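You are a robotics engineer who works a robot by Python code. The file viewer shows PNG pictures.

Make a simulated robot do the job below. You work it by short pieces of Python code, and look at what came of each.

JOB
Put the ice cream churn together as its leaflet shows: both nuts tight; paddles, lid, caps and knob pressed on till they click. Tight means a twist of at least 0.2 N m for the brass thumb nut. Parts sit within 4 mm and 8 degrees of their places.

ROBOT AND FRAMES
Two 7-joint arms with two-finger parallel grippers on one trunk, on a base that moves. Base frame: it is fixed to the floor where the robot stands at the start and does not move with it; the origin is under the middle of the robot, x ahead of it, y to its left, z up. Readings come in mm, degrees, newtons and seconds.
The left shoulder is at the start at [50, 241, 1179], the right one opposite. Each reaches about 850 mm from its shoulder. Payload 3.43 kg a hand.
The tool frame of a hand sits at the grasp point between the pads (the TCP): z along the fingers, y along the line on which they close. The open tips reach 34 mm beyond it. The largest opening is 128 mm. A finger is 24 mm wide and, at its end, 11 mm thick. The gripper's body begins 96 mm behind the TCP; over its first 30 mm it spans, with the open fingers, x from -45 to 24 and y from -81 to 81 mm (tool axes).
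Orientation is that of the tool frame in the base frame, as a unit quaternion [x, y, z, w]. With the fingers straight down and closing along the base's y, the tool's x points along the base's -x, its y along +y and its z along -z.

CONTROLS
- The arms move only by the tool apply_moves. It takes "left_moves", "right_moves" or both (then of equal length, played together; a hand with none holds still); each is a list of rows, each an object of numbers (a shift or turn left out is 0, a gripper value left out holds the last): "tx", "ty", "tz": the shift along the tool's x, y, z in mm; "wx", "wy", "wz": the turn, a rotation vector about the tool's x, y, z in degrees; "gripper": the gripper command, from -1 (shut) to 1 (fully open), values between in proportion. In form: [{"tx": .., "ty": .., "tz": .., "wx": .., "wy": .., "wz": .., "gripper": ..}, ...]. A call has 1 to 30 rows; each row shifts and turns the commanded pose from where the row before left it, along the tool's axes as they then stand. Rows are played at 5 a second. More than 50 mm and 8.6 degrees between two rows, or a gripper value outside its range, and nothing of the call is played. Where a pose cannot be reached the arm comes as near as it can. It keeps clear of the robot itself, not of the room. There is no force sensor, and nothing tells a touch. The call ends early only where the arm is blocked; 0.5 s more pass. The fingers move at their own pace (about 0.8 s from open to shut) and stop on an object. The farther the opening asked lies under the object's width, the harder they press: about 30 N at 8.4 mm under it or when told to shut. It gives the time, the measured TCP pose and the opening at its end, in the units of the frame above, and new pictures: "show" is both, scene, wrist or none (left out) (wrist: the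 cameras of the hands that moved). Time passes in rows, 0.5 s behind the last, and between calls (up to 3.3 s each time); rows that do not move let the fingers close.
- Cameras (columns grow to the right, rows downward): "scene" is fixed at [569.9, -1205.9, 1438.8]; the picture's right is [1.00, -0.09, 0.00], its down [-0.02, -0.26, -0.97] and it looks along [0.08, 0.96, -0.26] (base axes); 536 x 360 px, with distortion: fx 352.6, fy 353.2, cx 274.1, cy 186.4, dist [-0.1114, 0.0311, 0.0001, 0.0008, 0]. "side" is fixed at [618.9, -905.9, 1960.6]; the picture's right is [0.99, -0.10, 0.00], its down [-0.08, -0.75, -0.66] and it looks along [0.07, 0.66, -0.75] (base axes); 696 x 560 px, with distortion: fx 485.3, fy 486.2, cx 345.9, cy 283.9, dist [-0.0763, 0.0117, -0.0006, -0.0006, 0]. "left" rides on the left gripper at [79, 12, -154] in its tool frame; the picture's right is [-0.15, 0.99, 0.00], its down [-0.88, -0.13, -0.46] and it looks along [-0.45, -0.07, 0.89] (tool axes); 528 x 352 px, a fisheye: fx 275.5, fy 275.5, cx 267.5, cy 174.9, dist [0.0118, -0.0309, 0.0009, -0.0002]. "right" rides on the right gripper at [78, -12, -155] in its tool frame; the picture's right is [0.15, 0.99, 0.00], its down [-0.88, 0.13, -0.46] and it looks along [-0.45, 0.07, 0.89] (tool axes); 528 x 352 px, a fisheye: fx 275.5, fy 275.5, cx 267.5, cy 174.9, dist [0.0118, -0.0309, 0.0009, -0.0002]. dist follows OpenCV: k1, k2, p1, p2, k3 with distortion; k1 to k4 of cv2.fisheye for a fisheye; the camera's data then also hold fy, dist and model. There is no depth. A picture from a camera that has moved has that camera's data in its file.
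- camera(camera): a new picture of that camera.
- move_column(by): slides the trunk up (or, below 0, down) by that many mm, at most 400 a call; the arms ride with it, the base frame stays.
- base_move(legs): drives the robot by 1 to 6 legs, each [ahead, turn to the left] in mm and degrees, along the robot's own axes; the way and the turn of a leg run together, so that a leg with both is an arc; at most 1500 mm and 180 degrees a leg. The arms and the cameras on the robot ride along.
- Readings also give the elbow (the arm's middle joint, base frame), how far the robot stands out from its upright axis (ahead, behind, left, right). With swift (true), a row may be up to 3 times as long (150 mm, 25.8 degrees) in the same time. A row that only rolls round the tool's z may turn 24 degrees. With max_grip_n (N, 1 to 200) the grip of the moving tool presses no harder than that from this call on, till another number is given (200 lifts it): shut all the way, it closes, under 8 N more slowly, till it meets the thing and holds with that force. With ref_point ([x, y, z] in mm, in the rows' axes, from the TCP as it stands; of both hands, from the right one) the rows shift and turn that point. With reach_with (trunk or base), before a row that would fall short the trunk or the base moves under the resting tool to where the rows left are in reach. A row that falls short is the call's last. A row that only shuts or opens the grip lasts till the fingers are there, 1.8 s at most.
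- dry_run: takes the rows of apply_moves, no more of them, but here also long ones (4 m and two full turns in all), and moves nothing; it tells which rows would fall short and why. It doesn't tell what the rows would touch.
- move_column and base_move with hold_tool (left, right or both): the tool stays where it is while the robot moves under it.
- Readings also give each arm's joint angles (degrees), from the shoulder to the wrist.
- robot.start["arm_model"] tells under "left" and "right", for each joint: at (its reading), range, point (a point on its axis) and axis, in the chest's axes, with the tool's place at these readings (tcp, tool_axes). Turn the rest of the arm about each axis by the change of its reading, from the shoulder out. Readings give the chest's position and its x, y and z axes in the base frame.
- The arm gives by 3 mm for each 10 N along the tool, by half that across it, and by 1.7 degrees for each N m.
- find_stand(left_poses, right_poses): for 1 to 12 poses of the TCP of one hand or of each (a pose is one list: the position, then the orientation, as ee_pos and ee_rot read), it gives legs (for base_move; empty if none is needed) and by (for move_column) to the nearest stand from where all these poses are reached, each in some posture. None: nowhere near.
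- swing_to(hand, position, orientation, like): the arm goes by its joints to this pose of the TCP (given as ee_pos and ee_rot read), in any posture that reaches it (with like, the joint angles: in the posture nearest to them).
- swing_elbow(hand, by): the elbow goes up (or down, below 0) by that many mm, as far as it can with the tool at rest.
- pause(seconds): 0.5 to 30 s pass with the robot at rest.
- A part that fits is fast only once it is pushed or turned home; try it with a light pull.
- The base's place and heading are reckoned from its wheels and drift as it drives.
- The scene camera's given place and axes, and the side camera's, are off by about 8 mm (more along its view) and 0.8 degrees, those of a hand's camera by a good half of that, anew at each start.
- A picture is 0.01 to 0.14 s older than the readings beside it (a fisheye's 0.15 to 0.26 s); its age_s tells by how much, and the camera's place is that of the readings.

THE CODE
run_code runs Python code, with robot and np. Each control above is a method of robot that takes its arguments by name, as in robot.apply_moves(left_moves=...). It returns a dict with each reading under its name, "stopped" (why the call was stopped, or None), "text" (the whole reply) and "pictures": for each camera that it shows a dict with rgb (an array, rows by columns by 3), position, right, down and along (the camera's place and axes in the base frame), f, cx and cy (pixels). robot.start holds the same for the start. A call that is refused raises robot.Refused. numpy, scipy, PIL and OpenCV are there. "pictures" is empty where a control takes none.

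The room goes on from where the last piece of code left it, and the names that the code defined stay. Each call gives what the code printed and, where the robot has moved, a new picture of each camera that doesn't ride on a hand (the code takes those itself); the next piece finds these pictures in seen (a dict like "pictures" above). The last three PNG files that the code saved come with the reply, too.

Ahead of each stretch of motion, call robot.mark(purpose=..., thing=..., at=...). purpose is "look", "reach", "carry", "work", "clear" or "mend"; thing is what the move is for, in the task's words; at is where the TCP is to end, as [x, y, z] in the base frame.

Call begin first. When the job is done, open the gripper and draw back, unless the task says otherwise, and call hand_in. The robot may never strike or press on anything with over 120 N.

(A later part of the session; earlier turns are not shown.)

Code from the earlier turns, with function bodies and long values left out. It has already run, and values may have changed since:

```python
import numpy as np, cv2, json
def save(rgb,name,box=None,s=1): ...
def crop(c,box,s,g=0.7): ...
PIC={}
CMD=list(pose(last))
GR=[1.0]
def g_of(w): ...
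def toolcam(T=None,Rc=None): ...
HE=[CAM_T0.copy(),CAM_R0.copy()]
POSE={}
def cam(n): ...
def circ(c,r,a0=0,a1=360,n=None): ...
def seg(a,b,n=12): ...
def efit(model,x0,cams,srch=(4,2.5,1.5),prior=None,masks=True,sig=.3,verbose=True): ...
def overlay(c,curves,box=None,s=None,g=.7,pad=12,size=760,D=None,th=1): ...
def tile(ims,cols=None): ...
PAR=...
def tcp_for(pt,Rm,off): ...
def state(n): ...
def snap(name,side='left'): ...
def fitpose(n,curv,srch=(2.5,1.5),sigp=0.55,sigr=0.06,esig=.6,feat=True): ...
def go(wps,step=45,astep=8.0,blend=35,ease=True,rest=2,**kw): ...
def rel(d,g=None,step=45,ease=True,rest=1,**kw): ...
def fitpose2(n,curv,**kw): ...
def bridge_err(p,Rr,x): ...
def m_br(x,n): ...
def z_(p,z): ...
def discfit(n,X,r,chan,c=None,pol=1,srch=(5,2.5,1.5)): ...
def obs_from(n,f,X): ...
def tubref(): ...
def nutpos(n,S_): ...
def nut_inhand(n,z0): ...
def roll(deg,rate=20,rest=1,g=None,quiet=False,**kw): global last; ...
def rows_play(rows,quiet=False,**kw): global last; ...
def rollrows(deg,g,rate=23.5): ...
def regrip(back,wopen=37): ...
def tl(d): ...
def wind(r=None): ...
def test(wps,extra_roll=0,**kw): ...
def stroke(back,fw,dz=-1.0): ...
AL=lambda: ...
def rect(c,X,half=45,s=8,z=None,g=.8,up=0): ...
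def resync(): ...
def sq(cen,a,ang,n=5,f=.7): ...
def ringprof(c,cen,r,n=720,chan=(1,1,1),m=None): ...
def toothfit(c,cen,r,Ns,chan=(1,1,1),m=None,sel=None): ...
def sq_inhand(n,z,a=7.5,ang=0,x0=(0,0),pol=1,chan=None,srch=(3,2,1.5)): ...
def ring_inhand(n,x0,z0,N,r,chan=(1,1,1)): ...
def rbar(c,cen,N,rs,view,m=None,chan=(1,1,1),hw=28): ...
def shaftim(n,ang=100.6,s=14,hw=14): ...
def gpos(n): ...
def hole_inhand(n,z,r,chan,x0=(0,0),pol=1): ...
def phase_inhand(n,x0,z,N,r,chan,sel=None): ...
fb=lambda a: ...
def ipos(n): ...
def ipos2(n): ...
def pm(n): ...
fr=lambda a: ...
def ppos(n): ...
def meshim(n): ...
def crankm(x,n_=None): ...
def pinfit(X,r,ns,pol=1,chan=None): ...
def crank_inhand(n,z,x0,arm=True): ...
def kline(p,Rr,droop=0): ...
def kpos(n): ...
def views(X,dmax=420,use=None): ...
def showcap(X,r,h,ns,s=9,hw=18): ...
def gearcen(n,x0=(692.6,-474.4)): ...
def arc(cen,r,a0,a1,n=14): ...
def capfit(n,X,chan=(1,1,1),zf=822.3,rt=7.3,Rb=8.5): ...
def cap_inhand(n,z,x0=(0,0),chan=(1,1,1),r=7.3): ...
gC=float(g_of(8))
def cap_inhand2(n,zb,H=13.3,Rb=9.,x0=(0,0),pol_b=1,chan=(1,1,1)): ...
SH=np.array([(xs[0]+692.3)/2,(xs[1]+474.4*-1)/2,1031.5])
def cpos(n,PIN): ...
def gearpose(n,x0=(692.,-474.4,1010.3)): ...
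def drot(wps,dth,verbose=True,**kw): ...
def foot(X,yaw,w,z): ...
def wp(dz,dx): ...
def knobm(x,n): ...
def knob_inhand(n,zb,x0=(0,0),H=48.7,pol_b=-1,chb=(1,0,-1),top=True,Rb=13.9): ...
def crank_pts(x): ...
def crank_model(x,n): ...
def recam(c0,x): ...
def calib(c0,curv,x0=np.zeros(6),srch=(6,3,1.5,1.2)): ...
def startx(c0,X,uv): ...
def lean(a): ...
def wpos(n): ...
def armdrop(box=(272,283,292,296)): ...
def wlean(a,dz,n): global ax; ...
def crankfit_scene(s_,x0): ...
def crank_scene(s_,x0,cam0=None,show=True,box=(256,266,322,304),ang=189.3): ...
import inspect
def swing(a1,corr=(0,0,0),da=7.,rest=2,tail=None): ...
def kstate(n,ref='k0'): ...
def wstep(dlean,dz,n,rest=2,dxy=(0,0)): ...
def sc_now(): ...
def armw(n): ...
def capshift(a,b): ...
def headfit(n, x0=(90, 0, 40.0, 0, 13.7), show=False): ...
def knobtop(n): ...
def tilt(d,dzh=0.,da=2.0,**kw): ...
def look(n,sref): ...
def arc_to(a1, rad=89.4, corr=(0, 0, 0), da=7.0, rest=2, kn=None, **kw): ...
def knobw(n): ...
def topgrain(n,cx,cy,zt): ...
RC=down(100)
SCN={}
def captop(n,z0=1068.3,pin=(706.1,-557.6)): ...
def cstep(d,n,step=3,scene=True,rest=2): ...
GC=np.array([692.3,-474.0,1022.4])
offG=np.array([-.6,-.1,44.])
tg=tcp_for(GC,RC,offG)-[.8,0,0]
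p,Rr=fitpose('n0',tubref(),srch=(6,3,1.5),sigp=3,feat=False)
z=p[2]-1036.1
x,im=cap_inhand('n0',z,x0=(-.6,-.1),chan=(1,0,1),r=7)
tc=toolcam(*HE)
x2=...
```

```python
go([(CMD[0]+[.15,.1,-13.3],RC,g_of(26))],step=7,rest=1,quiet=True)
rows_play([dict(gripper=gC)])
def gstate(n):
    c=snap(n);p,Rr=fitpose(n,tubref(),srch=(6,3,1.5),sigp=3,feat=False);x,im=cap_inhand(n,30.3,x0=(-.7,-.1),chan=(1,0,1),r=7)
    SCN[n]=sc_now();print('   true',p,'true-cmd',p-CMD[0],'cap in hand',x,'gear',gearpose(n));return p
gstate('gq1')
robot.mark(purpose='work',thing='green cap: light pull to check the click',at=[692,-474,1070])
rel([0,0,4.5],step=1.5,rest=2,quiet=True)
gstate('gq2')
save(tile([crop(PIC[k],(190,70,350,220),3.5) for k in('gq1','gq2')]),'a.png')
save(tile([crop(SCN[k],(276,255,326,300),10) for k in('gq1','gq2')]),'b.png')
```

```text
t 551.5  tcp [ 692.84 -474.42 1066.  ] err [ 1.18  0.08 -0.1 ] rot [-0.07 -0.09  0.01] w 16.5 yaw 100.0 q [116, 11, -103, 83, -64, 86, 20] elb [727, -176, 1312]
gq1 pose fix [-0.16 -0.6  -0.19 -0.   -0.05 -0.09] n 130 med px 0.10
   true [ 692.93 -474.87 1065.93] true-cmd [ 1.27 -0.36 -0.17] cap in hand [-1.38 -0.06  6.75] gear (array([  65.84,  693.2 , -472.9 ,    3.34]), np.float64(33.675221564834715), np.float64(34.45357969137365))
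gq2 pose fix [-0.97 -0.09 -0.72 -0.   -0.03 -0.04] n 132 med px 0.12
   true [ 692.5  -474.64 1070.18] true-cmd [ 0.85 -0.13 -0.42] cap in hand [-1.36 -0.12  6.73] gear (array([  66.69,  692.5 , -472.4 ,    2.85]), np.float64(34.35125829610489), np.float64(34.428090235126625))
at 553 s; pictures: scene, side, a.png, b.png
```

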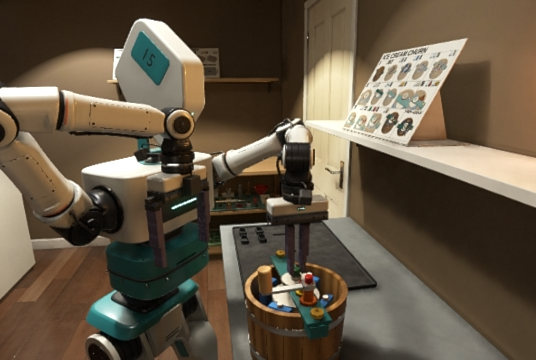

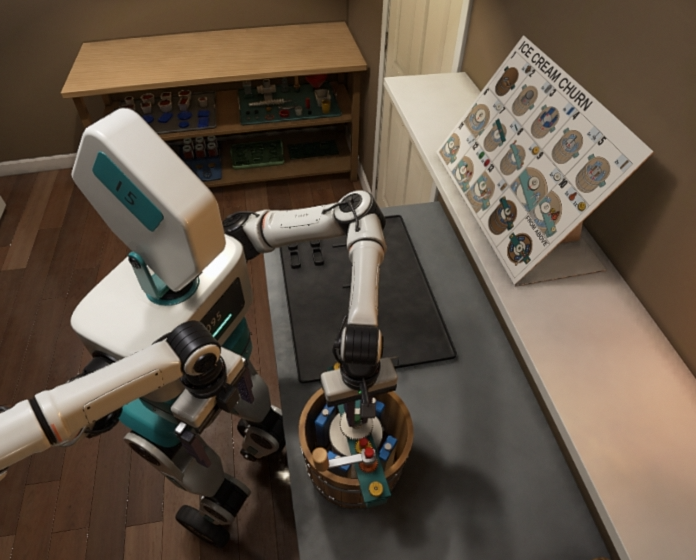

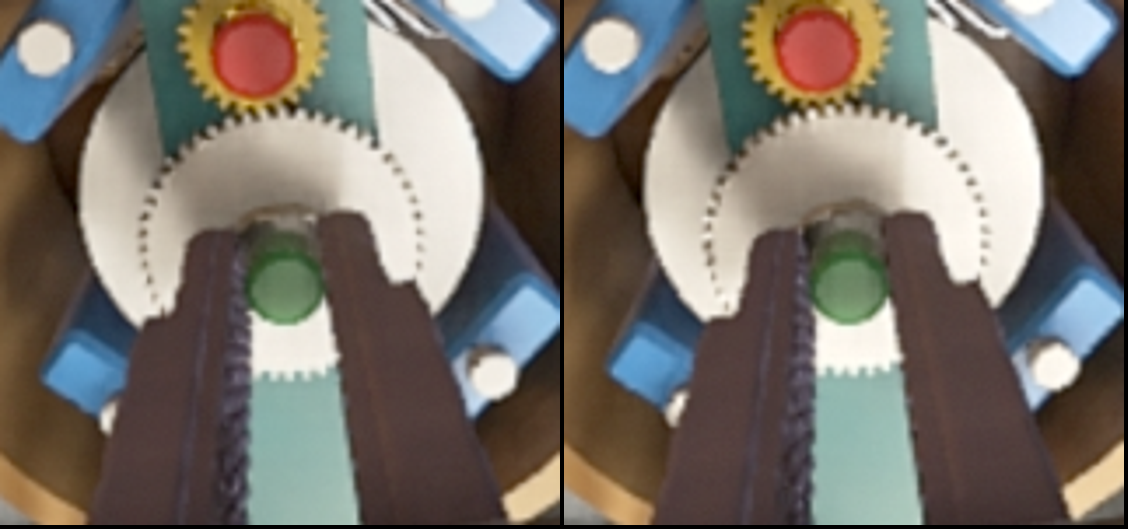

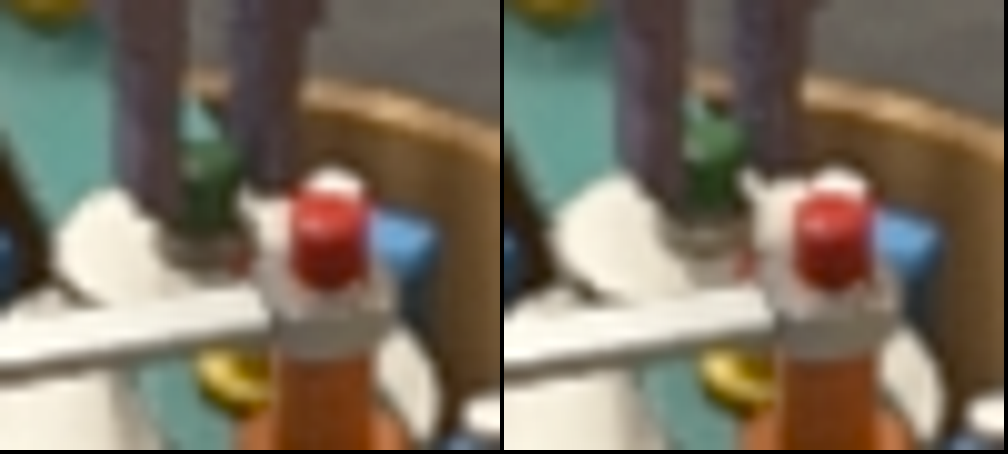

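```python
rel([0,0,-5.3],step=2,rest=1,quiet=True)
robot.mark(purpose='clear',thing='green cap: let go',at=[692,-474,1066])
rows_play([dict(gripper=g_of(36))])
n='gq3';c=snap(n);p,Rr=fitpose(n,tubref(),srch=(6,3,1.5),sigp=3,feat=False);SCN[n]=sc_now();print(p,gearpose(n));crank_scene(SCN[n],[1,1041.5])
# triangulate the tops of the three caps from many views
def tri(views,X0,chan,r=6.85):
    rays=[]
    for n in views:
        c=cam(n)
        x=efit(lambda x,n_:[(circ((x[0],x[1],X0[2]),x[2],n=40),dict(pol=-1,chan=chan))],[X0[0],X0[1],r],{n:c},srch=(2.2,1.3,1.0),prior=[3,3,.3],verbose=False,masks=False)
        ok=efit.D[n][0][2].sum();d=np.array([x[0],x[1],X0[2]])-c['position'];d/=np.linalg.norm(d);print('  ',n,x,'pts',ok,'dir',d[:2]/-d[2])
        if ok>=28 and abs(x[2]-r)<.45: rays.append((c['position'],d))
    M=sum(np.eye(3)-np.outer(d,d) for o,d in rays);b=sum((np.eye(3)-np.outer(d,d))@o for o,d in rays);P=np.linalg.solve(M,b)
    print('top',P,'res',np.round([np.linalg.norm((np.eye(3)-np.outer(d,d))@(P-o)) for o,d in rays],2));return P
tri(['k0','k1','k19','k20','m0','m14','m19','n0','gq1','gq3','h6_0','h7'],(700.4,-524.0,1035.4),(0,1,1))
```

```text
t 555.1  tcp [ 693.64 -473.73 1064.6 ] err [ 1.99  0.78 -0.7 ] rot [-0.07 -0.09  0.01] w 35.7 yaw 100.0 q [116, 12, -103, 84, -64, 86, 20] elb [728, -176, 1311]
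gq3 pose fix [-0.34 -0.24 -0.13 -0.01 -0.04 -0.03] n 134 med px 0.11
[ 692.93 -473.91 1064.94] (array([  68.52,  693.2 , -474.  ,    2.84]), np.float64(nan), np.float64(34.11293001334))
tilt, head z [   0.01 1040.75] arm top at pin [ 616.48 -572.14 1047.34]
   k0 [ 699.03 -522.9     6.98] pts 22 dir [0.  0.2]
   k1 [ 698.92 -522.9     6.97] pts 20 dir [0.01 0.17]
   k19 [ 702.09 -523.64    7.31] pts 24 dir [0.27 0.27]
   k20 [ 701.01 -522.16    7.02] pts 25 dir [0.33 0.57]
   m0 [ 700.53 -524.09    8.99] pts 28 dir [-0.04  0.48]
   m14 [ 700.34 -523.98    8.9 ] pts 27 dir [-0.05  0.49]
   m19 [ 700.53 -524.38    9.02] pts 24 dir [-0.05  0.49]
   n0 [ 700.3  -523.61    8.17] pts 13 dir [0.01 0.14]
   gq1 [ 698.77 -523.35    7.09] pts 16 dir [0.   0.15]
   gq3 [ 700.4  -524.      6.85] pts 0 dir [0.01 0.15]
   h6_0 [ 700.55 -523.9     8.88] pts 26 dir [-0.38  0.15]
   h7 [ 700.43 -523.95    8.92] pts 26 dir [-0.38  0.15]
Traceback (most recent call last):
  File "code257", line 16, in <module>
    tri(['k0','k1','k19','k20','m0','m14','m19','n0','gq1','gq3','h6_0','h7'],(700.4,-524.0,1035.4),(0,1,1))
    ~~~^^^^^^^^^^^^^^^^^^^^^^^^^^^^^^^^^^^^^^^^^^^^^^^^^^^^^^^^^^^^^^^^^^^^^^^^^^^^^^^^^^^^^^^^^^^^^^^^^^^^^
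  File "code257", line 14, in tri
    M=sum(np.eye(3)-np.outer(d,d) for o,d in rays);b=sum((np.eye(3)-np.outer(d,d))@o for o,d in rays);P=np.linalg.solve(M,b)
                                                                                                        ~~~~~~~~~~~~~~~^^^^^
numpy.linalg.LinAlgError: 0-dimensional array given. Array must be at least two-dimensional
at 555 s; pictures: scene, side
```

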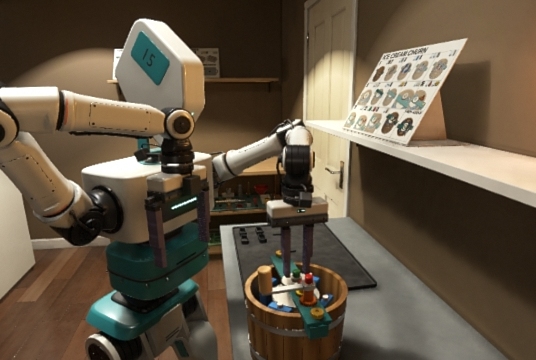

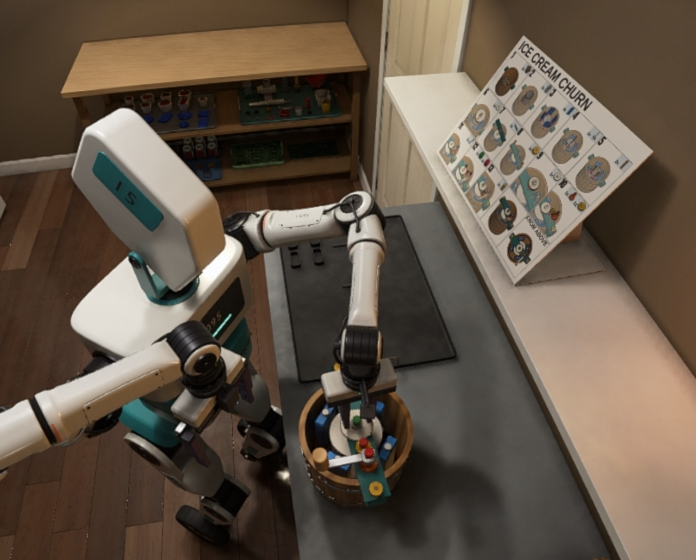

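```python
def tri(views,X0,r=8.9):
    rays=[]
    for n in views:
        c=cam(n);v=np.array(X0[:2])-c['position'][:2];a=np.degrees(np.arctan2(v[1],v[0]))
        x=efit(lambda x,n_:[(arc((x[0],x[1],X0[2]),r,a-105,a+105),dict(pol=-1,chan=(1,-1,0)))],[X0[0],X0[1]],{n:c},srch=(2.5,1.5,1.2),prior=[3,3],verbose=False,masks=False)
        y=efit(lambda x,n_:[(arc((x[0],x[1],X0[2]),x[2],a-105,a+105),dict(pol=1,chan=(0,1,.5)))],[X0[0],X0[1],r],{n:c},srch=(2.,1.3,1.),prior=[3,3,.1],verbose=False,masks=False)
        ok=efit.D[n][0][2].mean();d=np.array([y[0],y[1],X0[2]])-c['position'];d/=np.linalg.norm(d);print('  ',n,x,y,'ok %.2f'%ok,'dir',d[:2]/-d[2])
        if ok>.6: rays.append((c['position'],d))
    M=sum(np.eye(3)-np.outer(d,d) for o,d in rays);b=sum((np.eye(3)-np.outer(d,d))@o for o,d in rays);P=np.linalg.solve(M,b)
    print('rim',P,'res',np.round([np.linalg.norm((np.eye(3)-np.outer(d,d))@(P-o)) for o,d in rays],2));return P
tri(['k0','k1','k19','k20','m0','m14','m19','n0','gq1','gq3','h6_0','h7','h5','h4'],(700.4,-524.0,1034.5))
tri(['m19','m20','n0','gq1','gq2','gq3'],(706.0,-557.6,1067.0))
save(crop(PIC['gq3'],(120,0,420,230),3.5),'a.png')
```

```text
k0 [ 700.4 -524. ] [ 699.48 -525.68    8.89] ok 0.64 dir [0.   0.18]
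   k1 [ 700.77 -522.47] [ 698.74 -522.76    8.88] ok 0.64 dir [0.01 0.17]
   k19 [ 700.4 -524. ] [ 698.93 -522.82    8.9 ] ok 0.50 dir [0.26 0.27]
   k20 [ 700.4 -524. ] [ 699.63 -521.17    8.89] ok 0.36 dir [0.33 0.57]
   m0 [ 700.4 -524. ] [ 700.64 -526.18    8.88] ok 0.43 dir [-0.04  0.47]
   m14 [ 700.4 -524. ] [ 700.38 -524.53    7.6 ] ok 0.79 dir [-0.05  0.49]
   m19 [ 700.4 -524. ] [ 701.2  -526.17    8.88] ok 0.50 dir [-0.05  0.48]
   n0 [ 700.4 -524. ] [ 699.06 -525.3     8.87] ok 0.50 dir [0.   0.13]
   gq1 [ 700.4 -524. ] [ 699.52 -525.46    8.87] ok 0.43 dir [0.   0.14]
   gq3 [ 700.4 -524. ] [ 698.71 -522.61    8.9 ] ok 0.43 dir [-0.    0.15]
   h6_0 [ 702.37 -525.92] [ 701.05 -525.73    8.92] ok 0.50 dir [-0.37  0.14]
   h7 [ 701.78 -525.63] [ 700.97 -525.56    8.89] ok 0.43 dir [-0.37  0.14]
   h5 [ 701.79 -525.39] [ 701.91 -524.17    8.89] ok 0.43 dir [-0.36  0.14]
   h4 [ 701.86 -526.19] [ 701.38 -525.2     8.9 ] ok 0.36 dir [-0.36  0.14]
rim [ 699.52 -523.76 1032.48] res [1.53 1.53 0.8 ]
   m19 [ 705.42 -560.19] [ 707.07 -558.82    8.89] ok 0.29 dir [-0.02  0.39]
   m20 [ 706.  -557.6] [ 707.07 -558.89    8.89] ok 0.29 dir [-0.02  0.39]
   n0 [ 706.  -557.6] [ 706.  -557.6    8.9] ok 0.00 dir [ 0.04 -0.02]
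   gq1 [ 706.  -557.6] [ 706.  -557.6    8.9] ok 0.00 dir [ 0.04 -0.03]
   gq2 [ 706.  -557.6] [ 709.78 -558.03    8.9 ] ok 0.36 dir [ 0.07 -0.03]
   gq3 [ 706.  -557.6] [ 706.  -557.6    8.9] ok 0.00 dir [ 0.04 -0.03]
Traceback (most recent call last):
  File "code258", line 13, in <module>
    tri(['m19','m20','n0','gq1','gq2','gq3'],(706.0,-557.6,1067.0))
    ~~~^^^^^^^^^^^^^^^^^^^^^^^^^^^^^^^^^^^^^^^^^^^^^^^^^^^^^^^^^^^^
  File "code258", line 10, in tri
    M=sum(np.eye(3)-np.outer(d,d) for o,d in rays);b=sum((np.eye(3)-np.outer(d,d))@o for o,d in rays);P=np.linalg.solve(M,b)
                                                                                                        ~~~~~~~~~~~~~~~^^^^^
numpy.linalg.LinAlgError: 0-dimensional array given. Array must be at least two-dimensional
at 555 s; pictures: none, as the robot has not moved
```

```python
def tri(views,X0,r=8.9,show=None):
    rays=[];ims=[]
    for n in views:
        c=cam(n);v=np.array(X0[:2])-c['position'][:2];a=np.degrees(np.arctan2(v[1],v[0]))
        m=lambda x,n_:[(arc((x[0],x[1],X0[2]),x[2],a-100,a+100,n=24) if 'n' in inspect.signature(arc).parameters else arc((x[0],x[1],X0[2]),x[2],a-100,a+100),dict(pol=1,chan=(1,-1,0)))]
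        y=efit(m,[X0[0],X0[1],r],{n:c},srch=(2.5,1.5,1.2),prior=[3,3,.15],verbose=False,masks=False)
        ok=efit.D[n][0][2].mean();d=np.array([y[0],y[1],X0[2]])-c['position'];d/=np.linalg.norm(d);print('  ',n,y,'ok %.2f'%ok,'dir',d[:2]/-d[2])
        ims.append(cv2.resize(overlay(c,[circ((y[0],y[1],X0[2]),y[2])],pad=8,size=300,g=.8,D=efit.D[n]),(220,220)))
        if ok>.7: rays.append((c['position'],d))
    if len(rays)>1:
        M=sum(np.eye(3)-np.outer(d,d) for o,d in rays);b=sum((np.eye(3)-np.outer(d,d))@o for o,d in rays);P=np.linalg.solve(M,b)
        print('rim',P,'res',np.round([np.linalg.norm((np.eye(3)-np.outer(d,d))@(P-o)) for o,d in rays],2))
    return ims
ims=tri(['k0','k1','k19','k20','m0','m14','m19','n0','gq1','gq3','h6_0','h7'],(700.4,-524.0,1034.5))
ims+=tri(['m19','m20','n0','gq1','gq2','gq3'],(706.0,-557.6,1067.0))
save(tile(ims,6),'a.png')
```

```text
k0 [ 700.51 -523.63    8.69] ok 1.00 dir [0.01 0.19]
   k1 [ 700.45 -523.79    8.67] ok 1.00 dir [0.02 0.17]
   k19 [ 700.83 -523.47    8.77] ok 1.00 dir [0.26 0.27]
   k20 [ 700.76 -523.77    8.72] ok 1.00 dir [0.33 0.56]
   m0 [ 700.41 -523.79    9.08] ok 1.00 dir [-0.05  0.48]
   m14 [ 700.38 -523.56    9.01] ok 1.00 dir [-0.05  0.49]
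   m19 [ 700.41 -523.78    9.04] ok 1.00 dir [-0.05  0.49]
   n0 [ 700.54 -523.97    8.74] ok 1.00 dir [0.01 0.14]
   gq1 [ 700.52 -523.57    8.63] ok 1.00 dir [0.01 0.15]
   gq3 [ 700.48 -523.64    8.64] ok 1.00 dir [0.01 0.15]
   h6_0 [ 699.87 -523.69    8.91] ok 1.00 dir [-0.38  0.15]
   h7 [ 699.7  -523.62    8.87] ok 1.00 dir [-0.38  0.15]
rim [ 700.43 -523.93 1035.4 ] res [0.14 0.01 0.25 0.31 0.26 0.06 0.26 0.19 0.24 0.17 0.23 0.4 ]
   m19 [ 705.65 -556.75    8.2 ] ok 1.00 dir [-0.03  0.4 ]
   m20 [ 705.62 -557.01    8.48] ok 1.00 dir [-0.03  0.4 ]
   n0 [ 705.88 -557.69    8.72] ok 1.00 dir [ 0.04 -0.02]
   gq1 [ 705.82 -557.55    8.73] ok 1.00 dir [ 0.04 -0.03]
   gq2 [ 705.64 -557.7     8.75] ok 1.00 dir [ 0.04 -0.03]
   gq3 [ 705.73 -557.5     8.77] ok 1.00 dir [ 0.04 -0.03]
rim [ 705.69 -557.56 1068.7 ] res [0.12 0.12 0.14 0.08 0.16 0.13]
at 555 s; pictures: a.png
```

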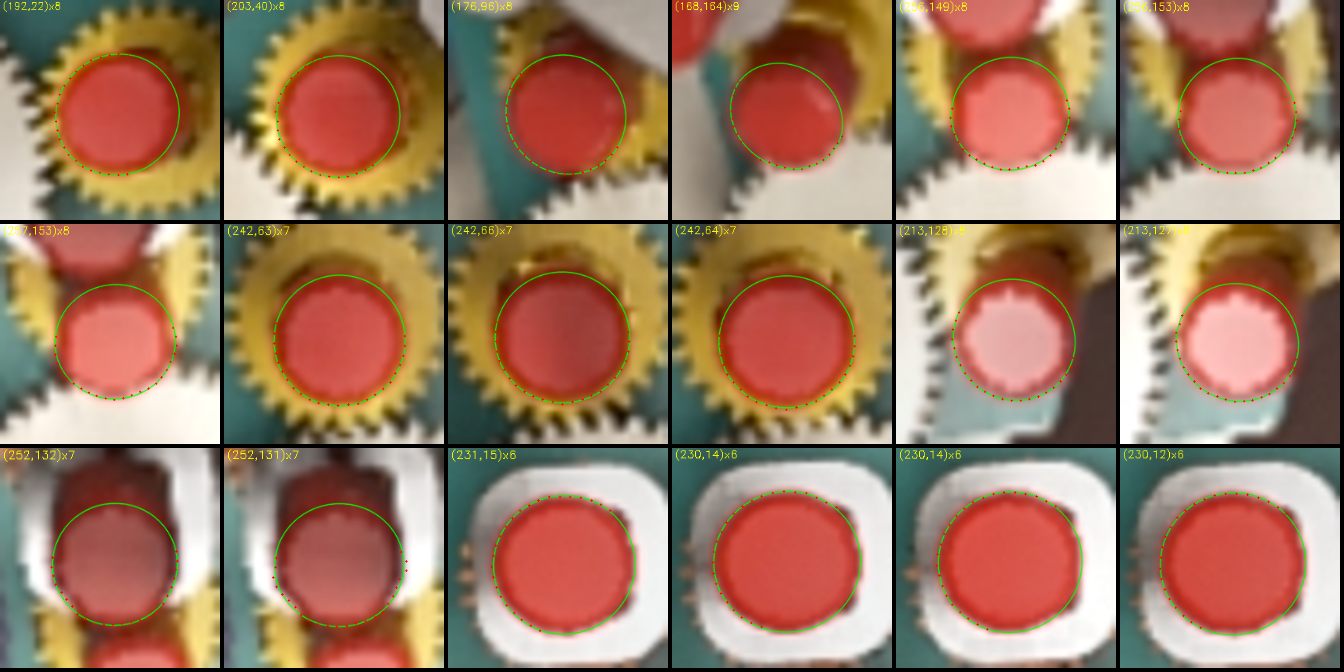

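```python
ims=[]
for n in ['f7','f8','f12_0','f12_1','f12_2','f12_3','f13','h3','h4','h4b','h5','h6_0','h6_1','h7']:
    c=cam(n);X0=(700.45,-523.9,1035.4)
    v=np.array(X0[:2])-c['position'][:2];a=np.degrees(np.arctan2(v[1],v[0]))
    y=efit(lambda x,n_:[(circ((x[0],x[1],X0[2]),x[2],n=40),dict(pol=1,chan=(0,1,1)))],[X0[0],X0[1],6.9],{n:c},srch=(1.8,1.2,1.),prior=[3,3,.3],verbose=False,masks=False)
    o1=efit.D[n][0][2].mean();D1=efit.D[n]
    y2=efit(lambda x,n_:[(circ((x[0],x[1],X0[2]),x[2],n=40),dict(pol=-1,chan=(0,1,1)))],[X0[0],X0[1],6.9],{n:c},srch=(1.8,1.2,1.),prior=[3,3,.3],verbose=False,masks=False)
    o2=efit.D[n][0][2].mean()
    if o2>o1: y,o1,D1=y2,o2,efit.D[n]
    d=np.array([y[0],y[1],X0[2]])-c['position'];dd=d[:2]/-d[2];dz=-((np.array(X0[:2])-y[:2])@dd)/(dd@dd)
    print(n,'tcp z %.2f'%POSE[n][0][2],y,'ok %.2f'%o1,'dir',dd,'top z if on the axis %.2f'%(X0[2]+dz))
    ims.append(cv2.resize(overlay(c,[circ((y[0],y[1],X0[2]),y[2])],pad=14,size=300,g=.8,D=D1),(200,200)))
save(tile(ims,7),'a.png')
```

```text
f7 tcp z 1064.19 [ 700.57 -523.66    6.95] ok 1.00 dir [-0.02  0.4 ] top z if on the axis 1035.98
f8 tcp z 1062.94 [ 700.46 -523.78    6.89] ok 1.00 dir [-0.02  0.4 ] top z if on the axis 1035.71
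f12_0 tcp z 1064.16 [ 700.19 -523.79    6.94] ok 1.00 dir [-0.02  0.41] top z if on the axis 1035.69
f12_1 tcp z 1063.14 [ 700.48 -523.8     6.89] ok 1.00 dir [-0.02  0.41] top z if on the axis 1035.64
f12_2 tcp z 1063.00 [ 700.52 -523.74    6.86] ok 1.00 dir [-0.02  0.41] top z if on the axis 1035.78
f12_3 tcp z 1062.98 [ 700.59 -523.73    6.86] ok 1.00 dir [-0.02  0.4 ] top z if on the axis 1035.80
f13 tcp z 1062.31 [ 700.61 -523.93    6.85] ok 1.00 dir [-0.02  0.42] top z if on the axis 1035.31
h3 tcp z 1116.53 [ 700.11 -523.82    6.85] ok 1.00 dir [-0.27  0.14] top z if on the axis 1036.49
h4 tcp z 1110.59 [ 700.14 -523.79    6.85] ok 1.00 dir [-0.36  0.14] top z if on the axis 1036.24
h4b tcp z 1110.25 [ 699.99 -524.01    6.84] ok 1.00 dir [-0.36  0.14] top z if on the axis 1036.41
h5 tcp z 1102.26 [ 700.01 -523.86    6.85] ok 1.00 dir [-0.37  0.15] top z if on the axis 1036.47
h6_0 tcp z 1097.65 [ 700.12 -523.86    6.75] ok 1.00 dir [-0.38  0.15] top z if on the axis 1036.20
h6_1 tcp z 1096.84 [ 700.03 -523.73    6.87] ok 1.00 dir [-0.37  0.14] top z if on the axis 1036.53
h7 tcp z 1096.74 [ 700.05 -523.81    6.87] ok 1.00 dir [-0.38  0.15] top z if on the axis 1036.41
at 555 s; pictures: a.png
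```

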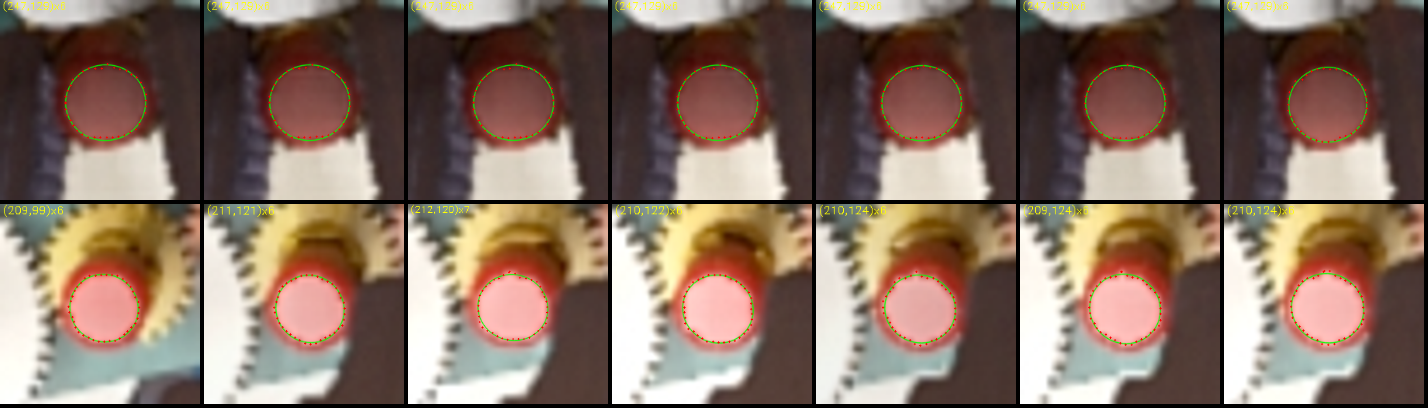

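```python
ims=[];rowsT=[]
for n in ['f8','f12_1','f12_2','f12_3','f13','m0','m1','m2','m7','m13','m14','m15','m18','m19','m20','n0','gq1','gq2','gq3']:
    c=cam(n);X0=(700.45,-523.8,1035.4)
    y=efit(lambda x,n_:[(circ((x[0],x[1],X0[2]),x[2],n=40),dict(pol=1,chan=(0,1,1)))],[X0[0],X0[1],6.9],{n:c},srch=(1.4,1.1,1.),prior=[3,3,.2],verbose=False,masks=False)
    o1=efit.D[n][0][2].mean();D1=efit.D[n]
    d=np.array([y[0],y[1],X0[2]])-c['position'];dd=d[:2]/-d[2]
    print(n,y,'ok %.2f'%o1,'dir',dd);ims.append(cv2.resize(overlay(c,[circ((y[0],y[1],X0[2]),y[2])],pad=10,size=300,g=.8,D=D1),(190,190)))
save(tile(ims,7),'a.png')
```

```text
f8 [ 700.46 -523.78    6.9 ] ok 1.00 dir [-0.02  0.4 ]
f12_1 [ 700.46 -523.8     6.88] ok 1.00 dir [-0.02  0.41]
f12_2 [ 700.53 -523.74    6.86] ok 1.00 dir [-0.02  0.41]
f12_3 [ 700.59 -523.74    6.86] ok 1.00 dir [-0.02  0.4 ]
f13 [ 700.62 -523.93    6.85] ok 1.00 dir [-0.02  0.42]
m0 [ 700.49 -523.89    6.81] ok 0.93 dir [-0.04  0.48]
m1 [ 700.47 -524.01    6.72] ok 0.93 dir [-0.05  0.5 ]
m2 [ 700.21 -524.15    6.8 ] ok 0.72 dir [-0.05  0.47]
m7 [ 700.15 -524.1     6.72] ok 1.00 dir [-0.05  0.5 ]
m13 [ 700.49 -523.95    6.71] ok 1.00 dir [-0.05  0.5 ]
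m14 [ 700.46 -523.9     6.79] ok 1.00 dir [-0.05  0.49]
m15 [ 700.27 -524.22    6.82] ok 0.78 dir [-0.04  0.47]
m18 [ 700.42 -523.84    6.67] ok 0.97 dir [-0.05  0.49]
m19 [ 700.44 -523.96    6.68] ok 0.97 dir [-0.05  0.49]
m20 [ 700.47 -523.92    6.7 ] ok 1.00 dir [-0.05  0.49]
n0 [ 700.62 -523.98    7.  ] ok 1.00 dir [0.01 0.14]
gq1 [ 700.57 -523.79    6.96] ok 1.00 dir [0.01 0.15]
gq2 [ 700.5  -524.03    7.01] ok 1.00 dir [0.01 0.15]
gq3 [ 700.56 -523.8     7.01] ok 1.00 dir [0.01 0.15]
at 555 s; pictures: a.png
```

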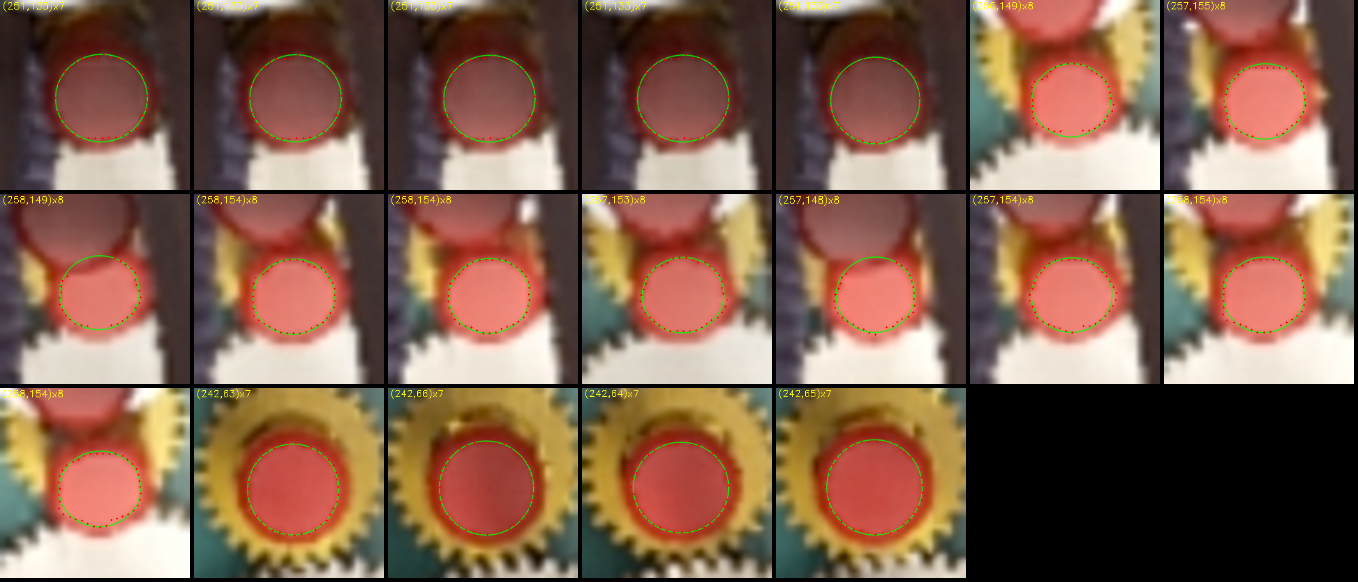

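```python
c=cam('gq3')
def m(x,n_):
    f=crank_pts([x[0],x[1],1041.2,x[2],.4])
    return [(f(seg(np.array([20,s*7.1,6.6]),np.array([68,s*7.1,6.6]),16)),dict(pol=0,chan=(1,1,1))) for s in(1,-1)]
x=efit(m,[705.8,-557.6,189.2],{'gq3':c},srch=(3,2,1.2),prior=[.3,1,10],masks=False)
print('bridge yaw',PAR['tyaw'])
f=crank_pts([x[0],x[1],1041.2,x[2],.4])
save(overlay(c,[S for S,o in m(x,0)]+[circ(f([90,0,57.5]),14),circ(f([90,0,8.8]),14)],box=(150,0,450,230),s=3.5,g=.8),'a.png')
```

```text
fit [ 705.79 -553.77  193.2 ] +- [0.3  0.27 0.33] n 15 med px 0.39
bridge yaw -81.11246102241043
at 555 s; pictures: a.png
```

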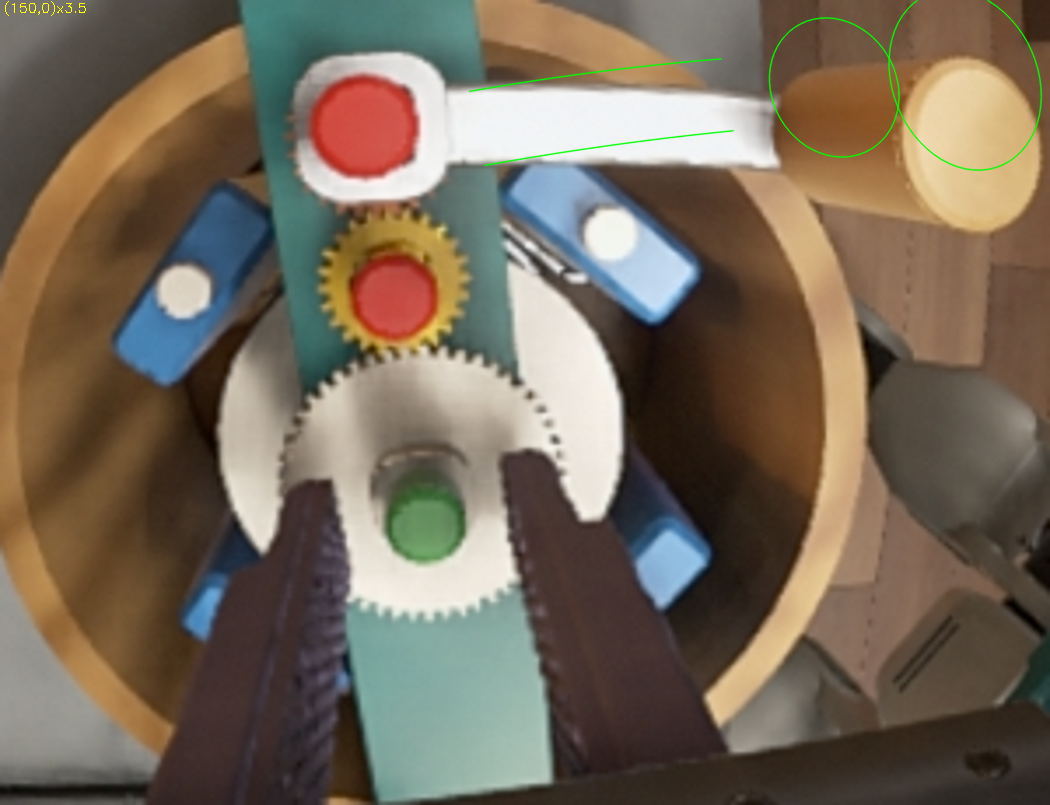

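```python
def crank_ang(n,a0,t0,show=False):
    c=cam(n);best=None
    def m(x,n_):
        f=crank_pts([705.8,x[0],1041.2+.2*t0,x[1],t0])
        return [(f(seg(np.array([30,s*7.1,6.6]),np.array([70,s*7.1,6.6]),16)),dict(pol=0,chan=(1,1,1))) for s in(1,-1)]+[(circ(f([90,0,57.5]),12.,n=36),dict(pol=0,chan=(1,1,1)))]
    x=efit(m,[-557.6,a0],{n:c},srch=(6,3,1.5),prior=[.7,10],masks=False,verbose=False)
    f=crank_pts([705.8,x[0],1041.2+.2*t0,x[1],t0]);print(n,x)
    return cv2.resize(overlay(c,[S for S,o in m(x,0)]+[circ(f([90,0,8.8]),14)],pad=25,size=520,g=.8,D=efit.D[n]),None,fx=1,fy=1)
ims=[crank_ang(n,a,t) for n,a,t in (('m0',188,3.7),('m8',187,4),('m11',186,.5),('m14',186,4.5),('m19',185,.5),('n0',184,.5),('gq1',184,.5),('gq3',184,.5))]
save(tile(ims,3),'a.png')
```

```text
m0 [-557.32  185.65]
m8 [-554.93  188.82]
m11 [-557.09  185.57]
m14 [-556.71  185.77]
m19 [-557.23  185.35]
n0 [-558.24  183.24]
gq1 [-558.17  183.14]
gq3 [-558.11  183.19]
at 555 s; pictures: a.png
```

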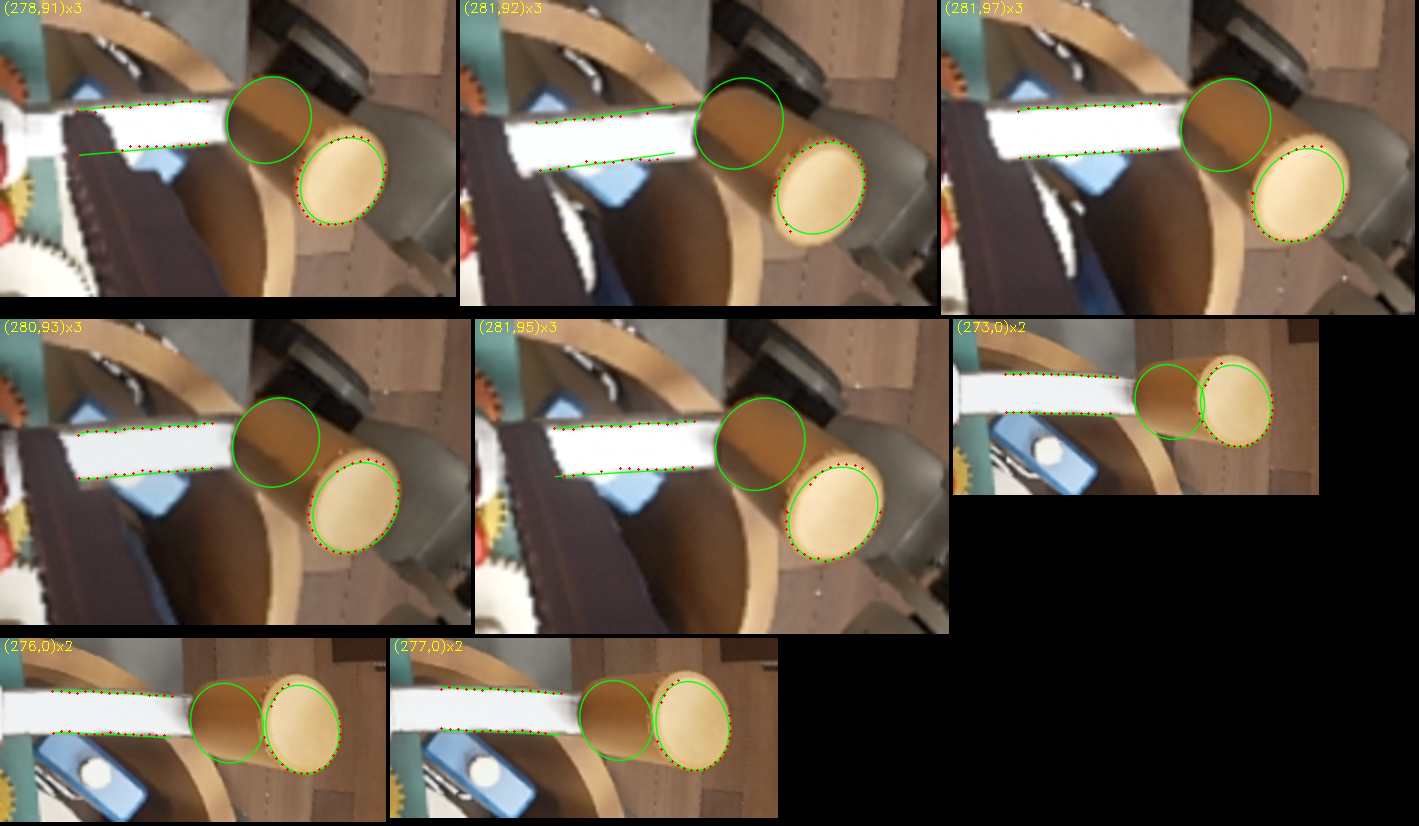

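```python
xh,yh=RC[:,0],RC[:,1]
def knob_at(a): return np.array([705.8+90.5*np.cos(np.radians(a)),-557.8+90.5*np.sin(np.radians(a)),0])
def tcp_push(a,gap): return z_(knob_at(a)-(26+gap)*xh-23.3*yh,1084.)
t0=tcp_push(183.4,4)-[1.1,.4,0];print(t0)
robot.mark(purpose='mend',thing='crank: nudge it square to the bridge as the leaflet shows',at=[round(v) for v in tcp_push(188.9,0)])
go([(z_(CMD[0],1086),RC),(t0-16*xh+[0,0,1],RC),(t0,RC)],step=22,blend=8)
n='pq0';c=snap(n);p,Rr=fitpose(n,tubref(),srch=(6,3,1.5),sigp=3,feat=False);print(p,p-CMD[0])
def crank_ang(n,a0,t0=3.8):
    c=cam(n)
    def m(x,n_):
        f=crank_pts([705.8,x[0],1041.5,x[1],t0])
        return [(f(seg(np.array([20,s*7.1,6.6]),np.array([70,s*7.1,6.6]),20)),dict(pol=0,chan=(1,1,1))) for s in(1,-1)]
    x=efit(m,[-557.8,a0],{n:c},srch=(4,2.5,1.5),prior=[.7,10],masks=True,verbose=False)
    f=crank_pts([705.8,x[0],1041.5,x[1],t0]);e=f([90,0,8.8]);print(n,x,'pin at',e,'angle about the axis %.2f'%(np.degrees(np.arctan2(e[1]+557.7,e[0]-705.8))%360))
    return overlay(c,[S for S,o in m(x,0)]+[circ(f([90,0,8.8]),14),circ(f([90,0,57.5]),12)],pad=40,size=620,g=.8,D=efit.D[n])
save(tile([crank_ang('gq3',183.5),crank_ang('m20',183.5),crank_ang(n,183.5)],2),'a.png')
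```

```text
[ 632.1  -529.98 1084.  ]
t 557.0  tcp [ 633.85 -529.82 1085.3 ] err [1.76 0.16 1.3 ] rot [-0.07 -0.09  0.26] w 35.7 yaw 100.3 q [117, -1, -100, 73, -61, 88, 24] elb [687, -233, 1319]
pq0 pose fix [-1.    0.84 -0.53  0.01 -0.02 -0.2 ] n 122 med px 0.13
[ 632.58 -529.33 1084.33] [0.49 0.65 0.33]
gq3 [-557.41  184.13] pin at [ 615.65 -563.93 1044.32] angle about the axis 183.95
m20 [-556.88  184.6 ] pin at [ 615.71 -564.12 1044.32] angle about the axis 184.08
pq0 [-556.84  184.19] pin at [ 615.66 -563.44 1044.32] angle about the axis 183.64
at 557 s; pictures: scene, side, a.png
```

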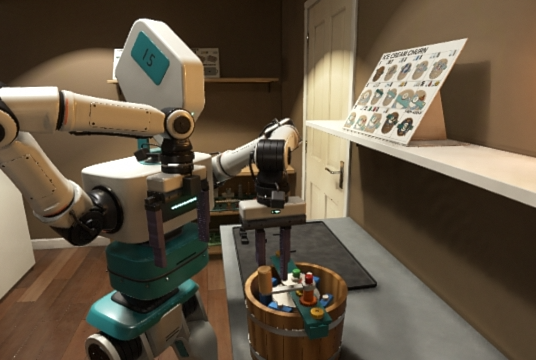

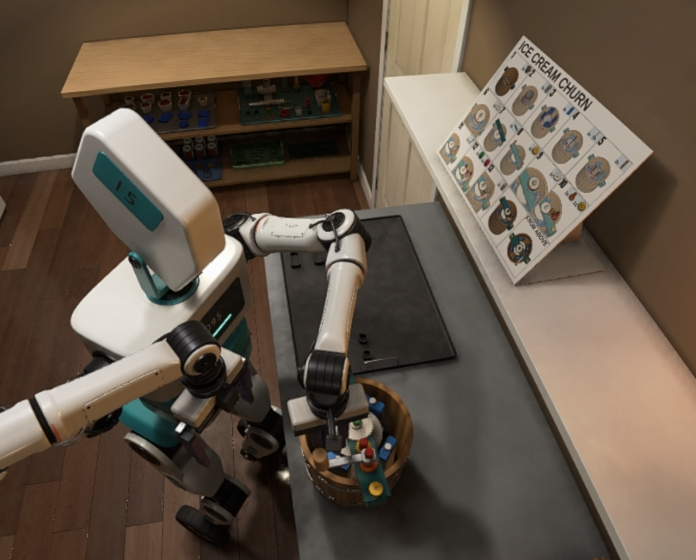

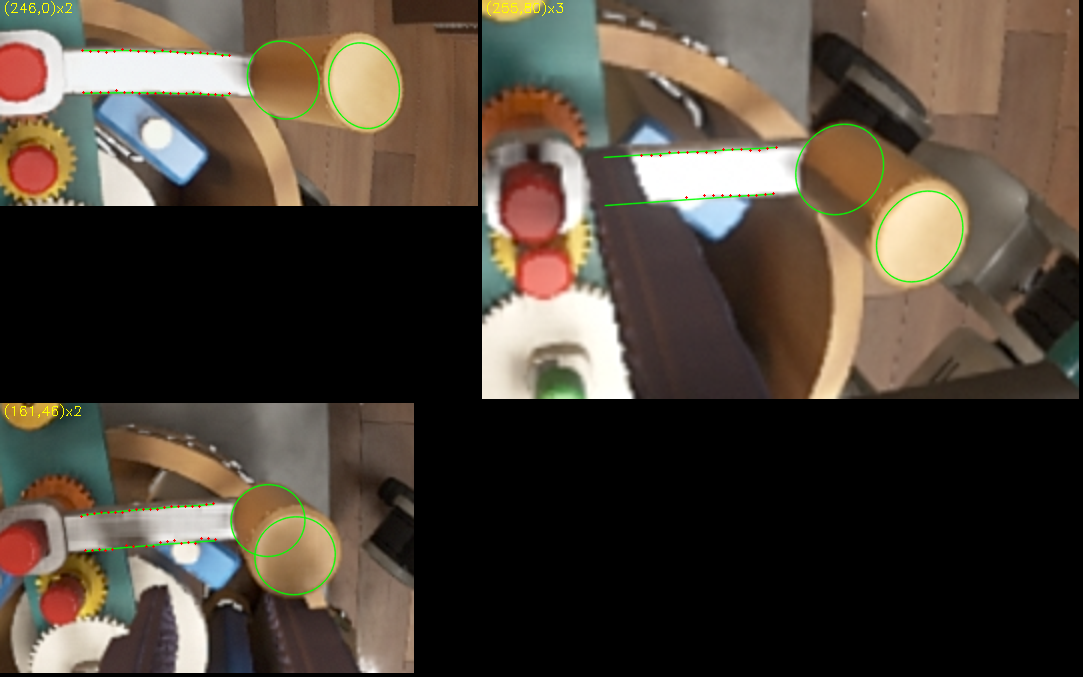

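```python
rel(13.7*xh,step=3.0,rest=1,quiet=True)
rel(-5*xh+[0,0,0],step=5,rest=1,quiet=True)
n='pq1';c=snap(n);p,Rr=fitpose(n,tubref(),srch=(6,3,1.5),sigp=3,feat=False);print(p,p-CMD[0])
im=crank_ang(n,188.5);SCN[n]=sc_now();x,im2=crank_scene(SCN[n],[3.5,1041.5],ang=188.9)
print('blob',np.round(SCN[n]['rgb'][270:282,308:311].astype(float).mean(1)[:,1]))
save(tile([im,im2]),'a.png')
```

```text
pq1 pose fix [-0.49 -0.7   0.22 -0.02 -0.01 -0.05] n 118 med px 0.13
[ 633.93 -538.98 1084.24] [ 0.32 -0.43  0.24]
pq1 [-557.3   188.83] pin at [ 616.49 -571.18 1044.32] angle about the axis 188.58
tilt, head z [   3.55 1041.  ] arm top at pin [ 616.15 -571.56 1042.02]
blob [ 28.  47. 143. 215. 105.  46.  46.  45.  27.  11.   8.   9.]
at 560 s; pictures: scene, side, a.png
```

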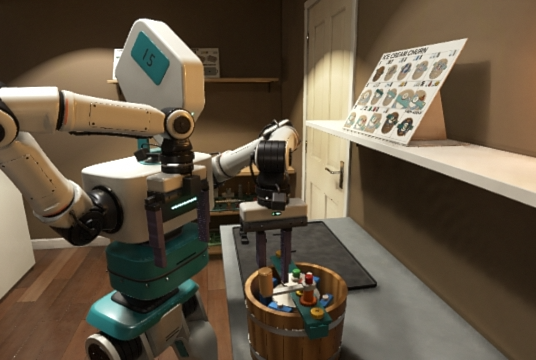

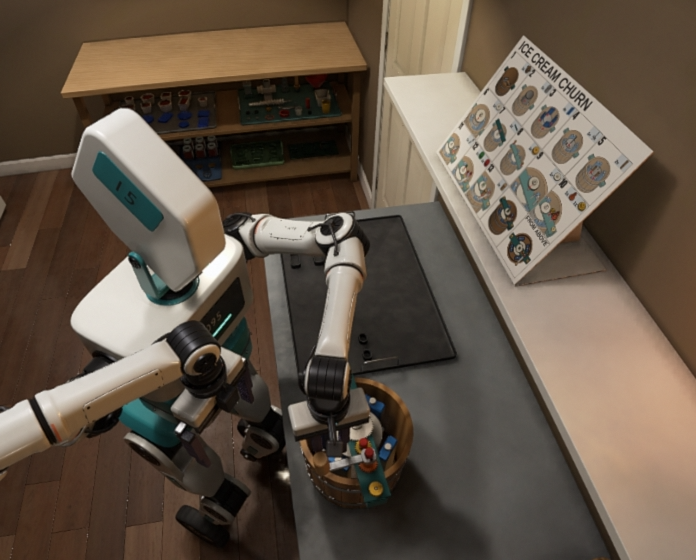

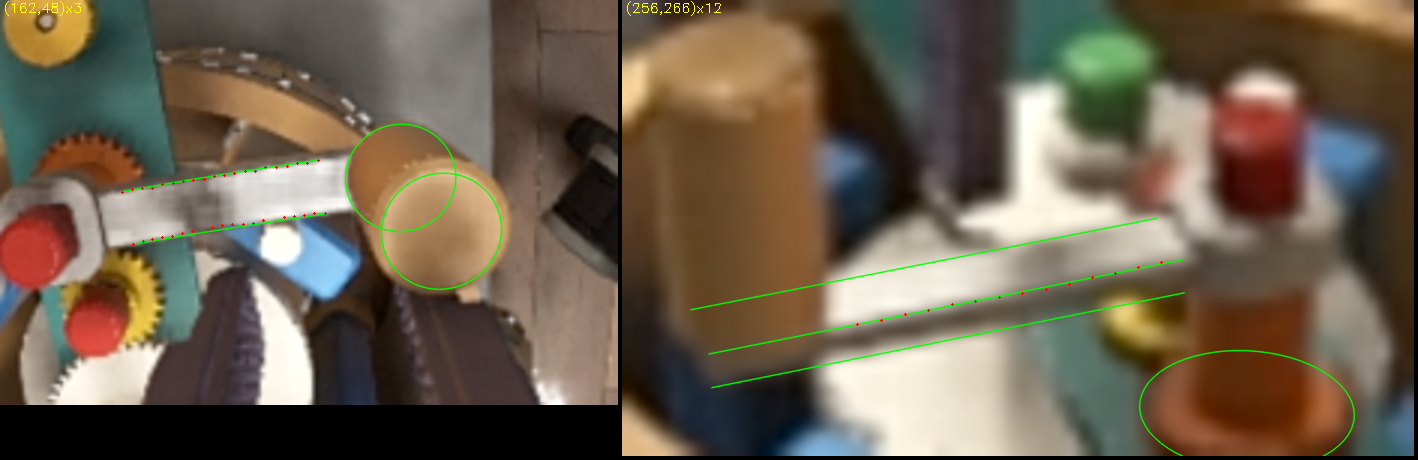

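```python
end=np.array([600.,-370,1190])
robot.mark(purpose='clear',thing='ice cream churn: draw the hand back',at=end.tolist())
p0=CMD[0].copy()
go([(p0-22*xh+[0,0,62],RC,GR[0]),(end,RC,1.0)],step=40,blend=25)
sc=sc_now();sd=robot.camera(camera='side')['pictures']['side'];lc=snap('fin')
x,im2=crank_scene(sc,[3.5,1041.5],ang=188.7)
print('blob',np.round(sc['rgb'][270:282,308:311].astype(float).mean(1)[:,1]))
save(tile([crop(sc,(236,236,360,360),5),crop(sd,(290,370,430,520),4.2)]),'a.png')
save(crop(sd,(430,30,660,290),4.5,g=.9),'b.png')
save(crop(lc,(0,0,528,352),2),'c.png')
```

```text
t 561.7  tcp [ 602.18 -368.66 1190.  ] err [2.18 1.34 0.  ] rot [0.07 0.09 0.01] w 128.5 yaw 100.0 q [132, 23, -90, 102, -49, 97, 34] elb [709, -90, 1374]
tilt, head z [   3.84 1041.24] arm top at pin [ 616.1  -571.25 1041.79]
blob [ 21.  44. 137. 196. 100.  51.  51.  50.  31.  12.  10.  13.]
at 562 s; pictures: scene, side, a.png, b.png, c.png
```

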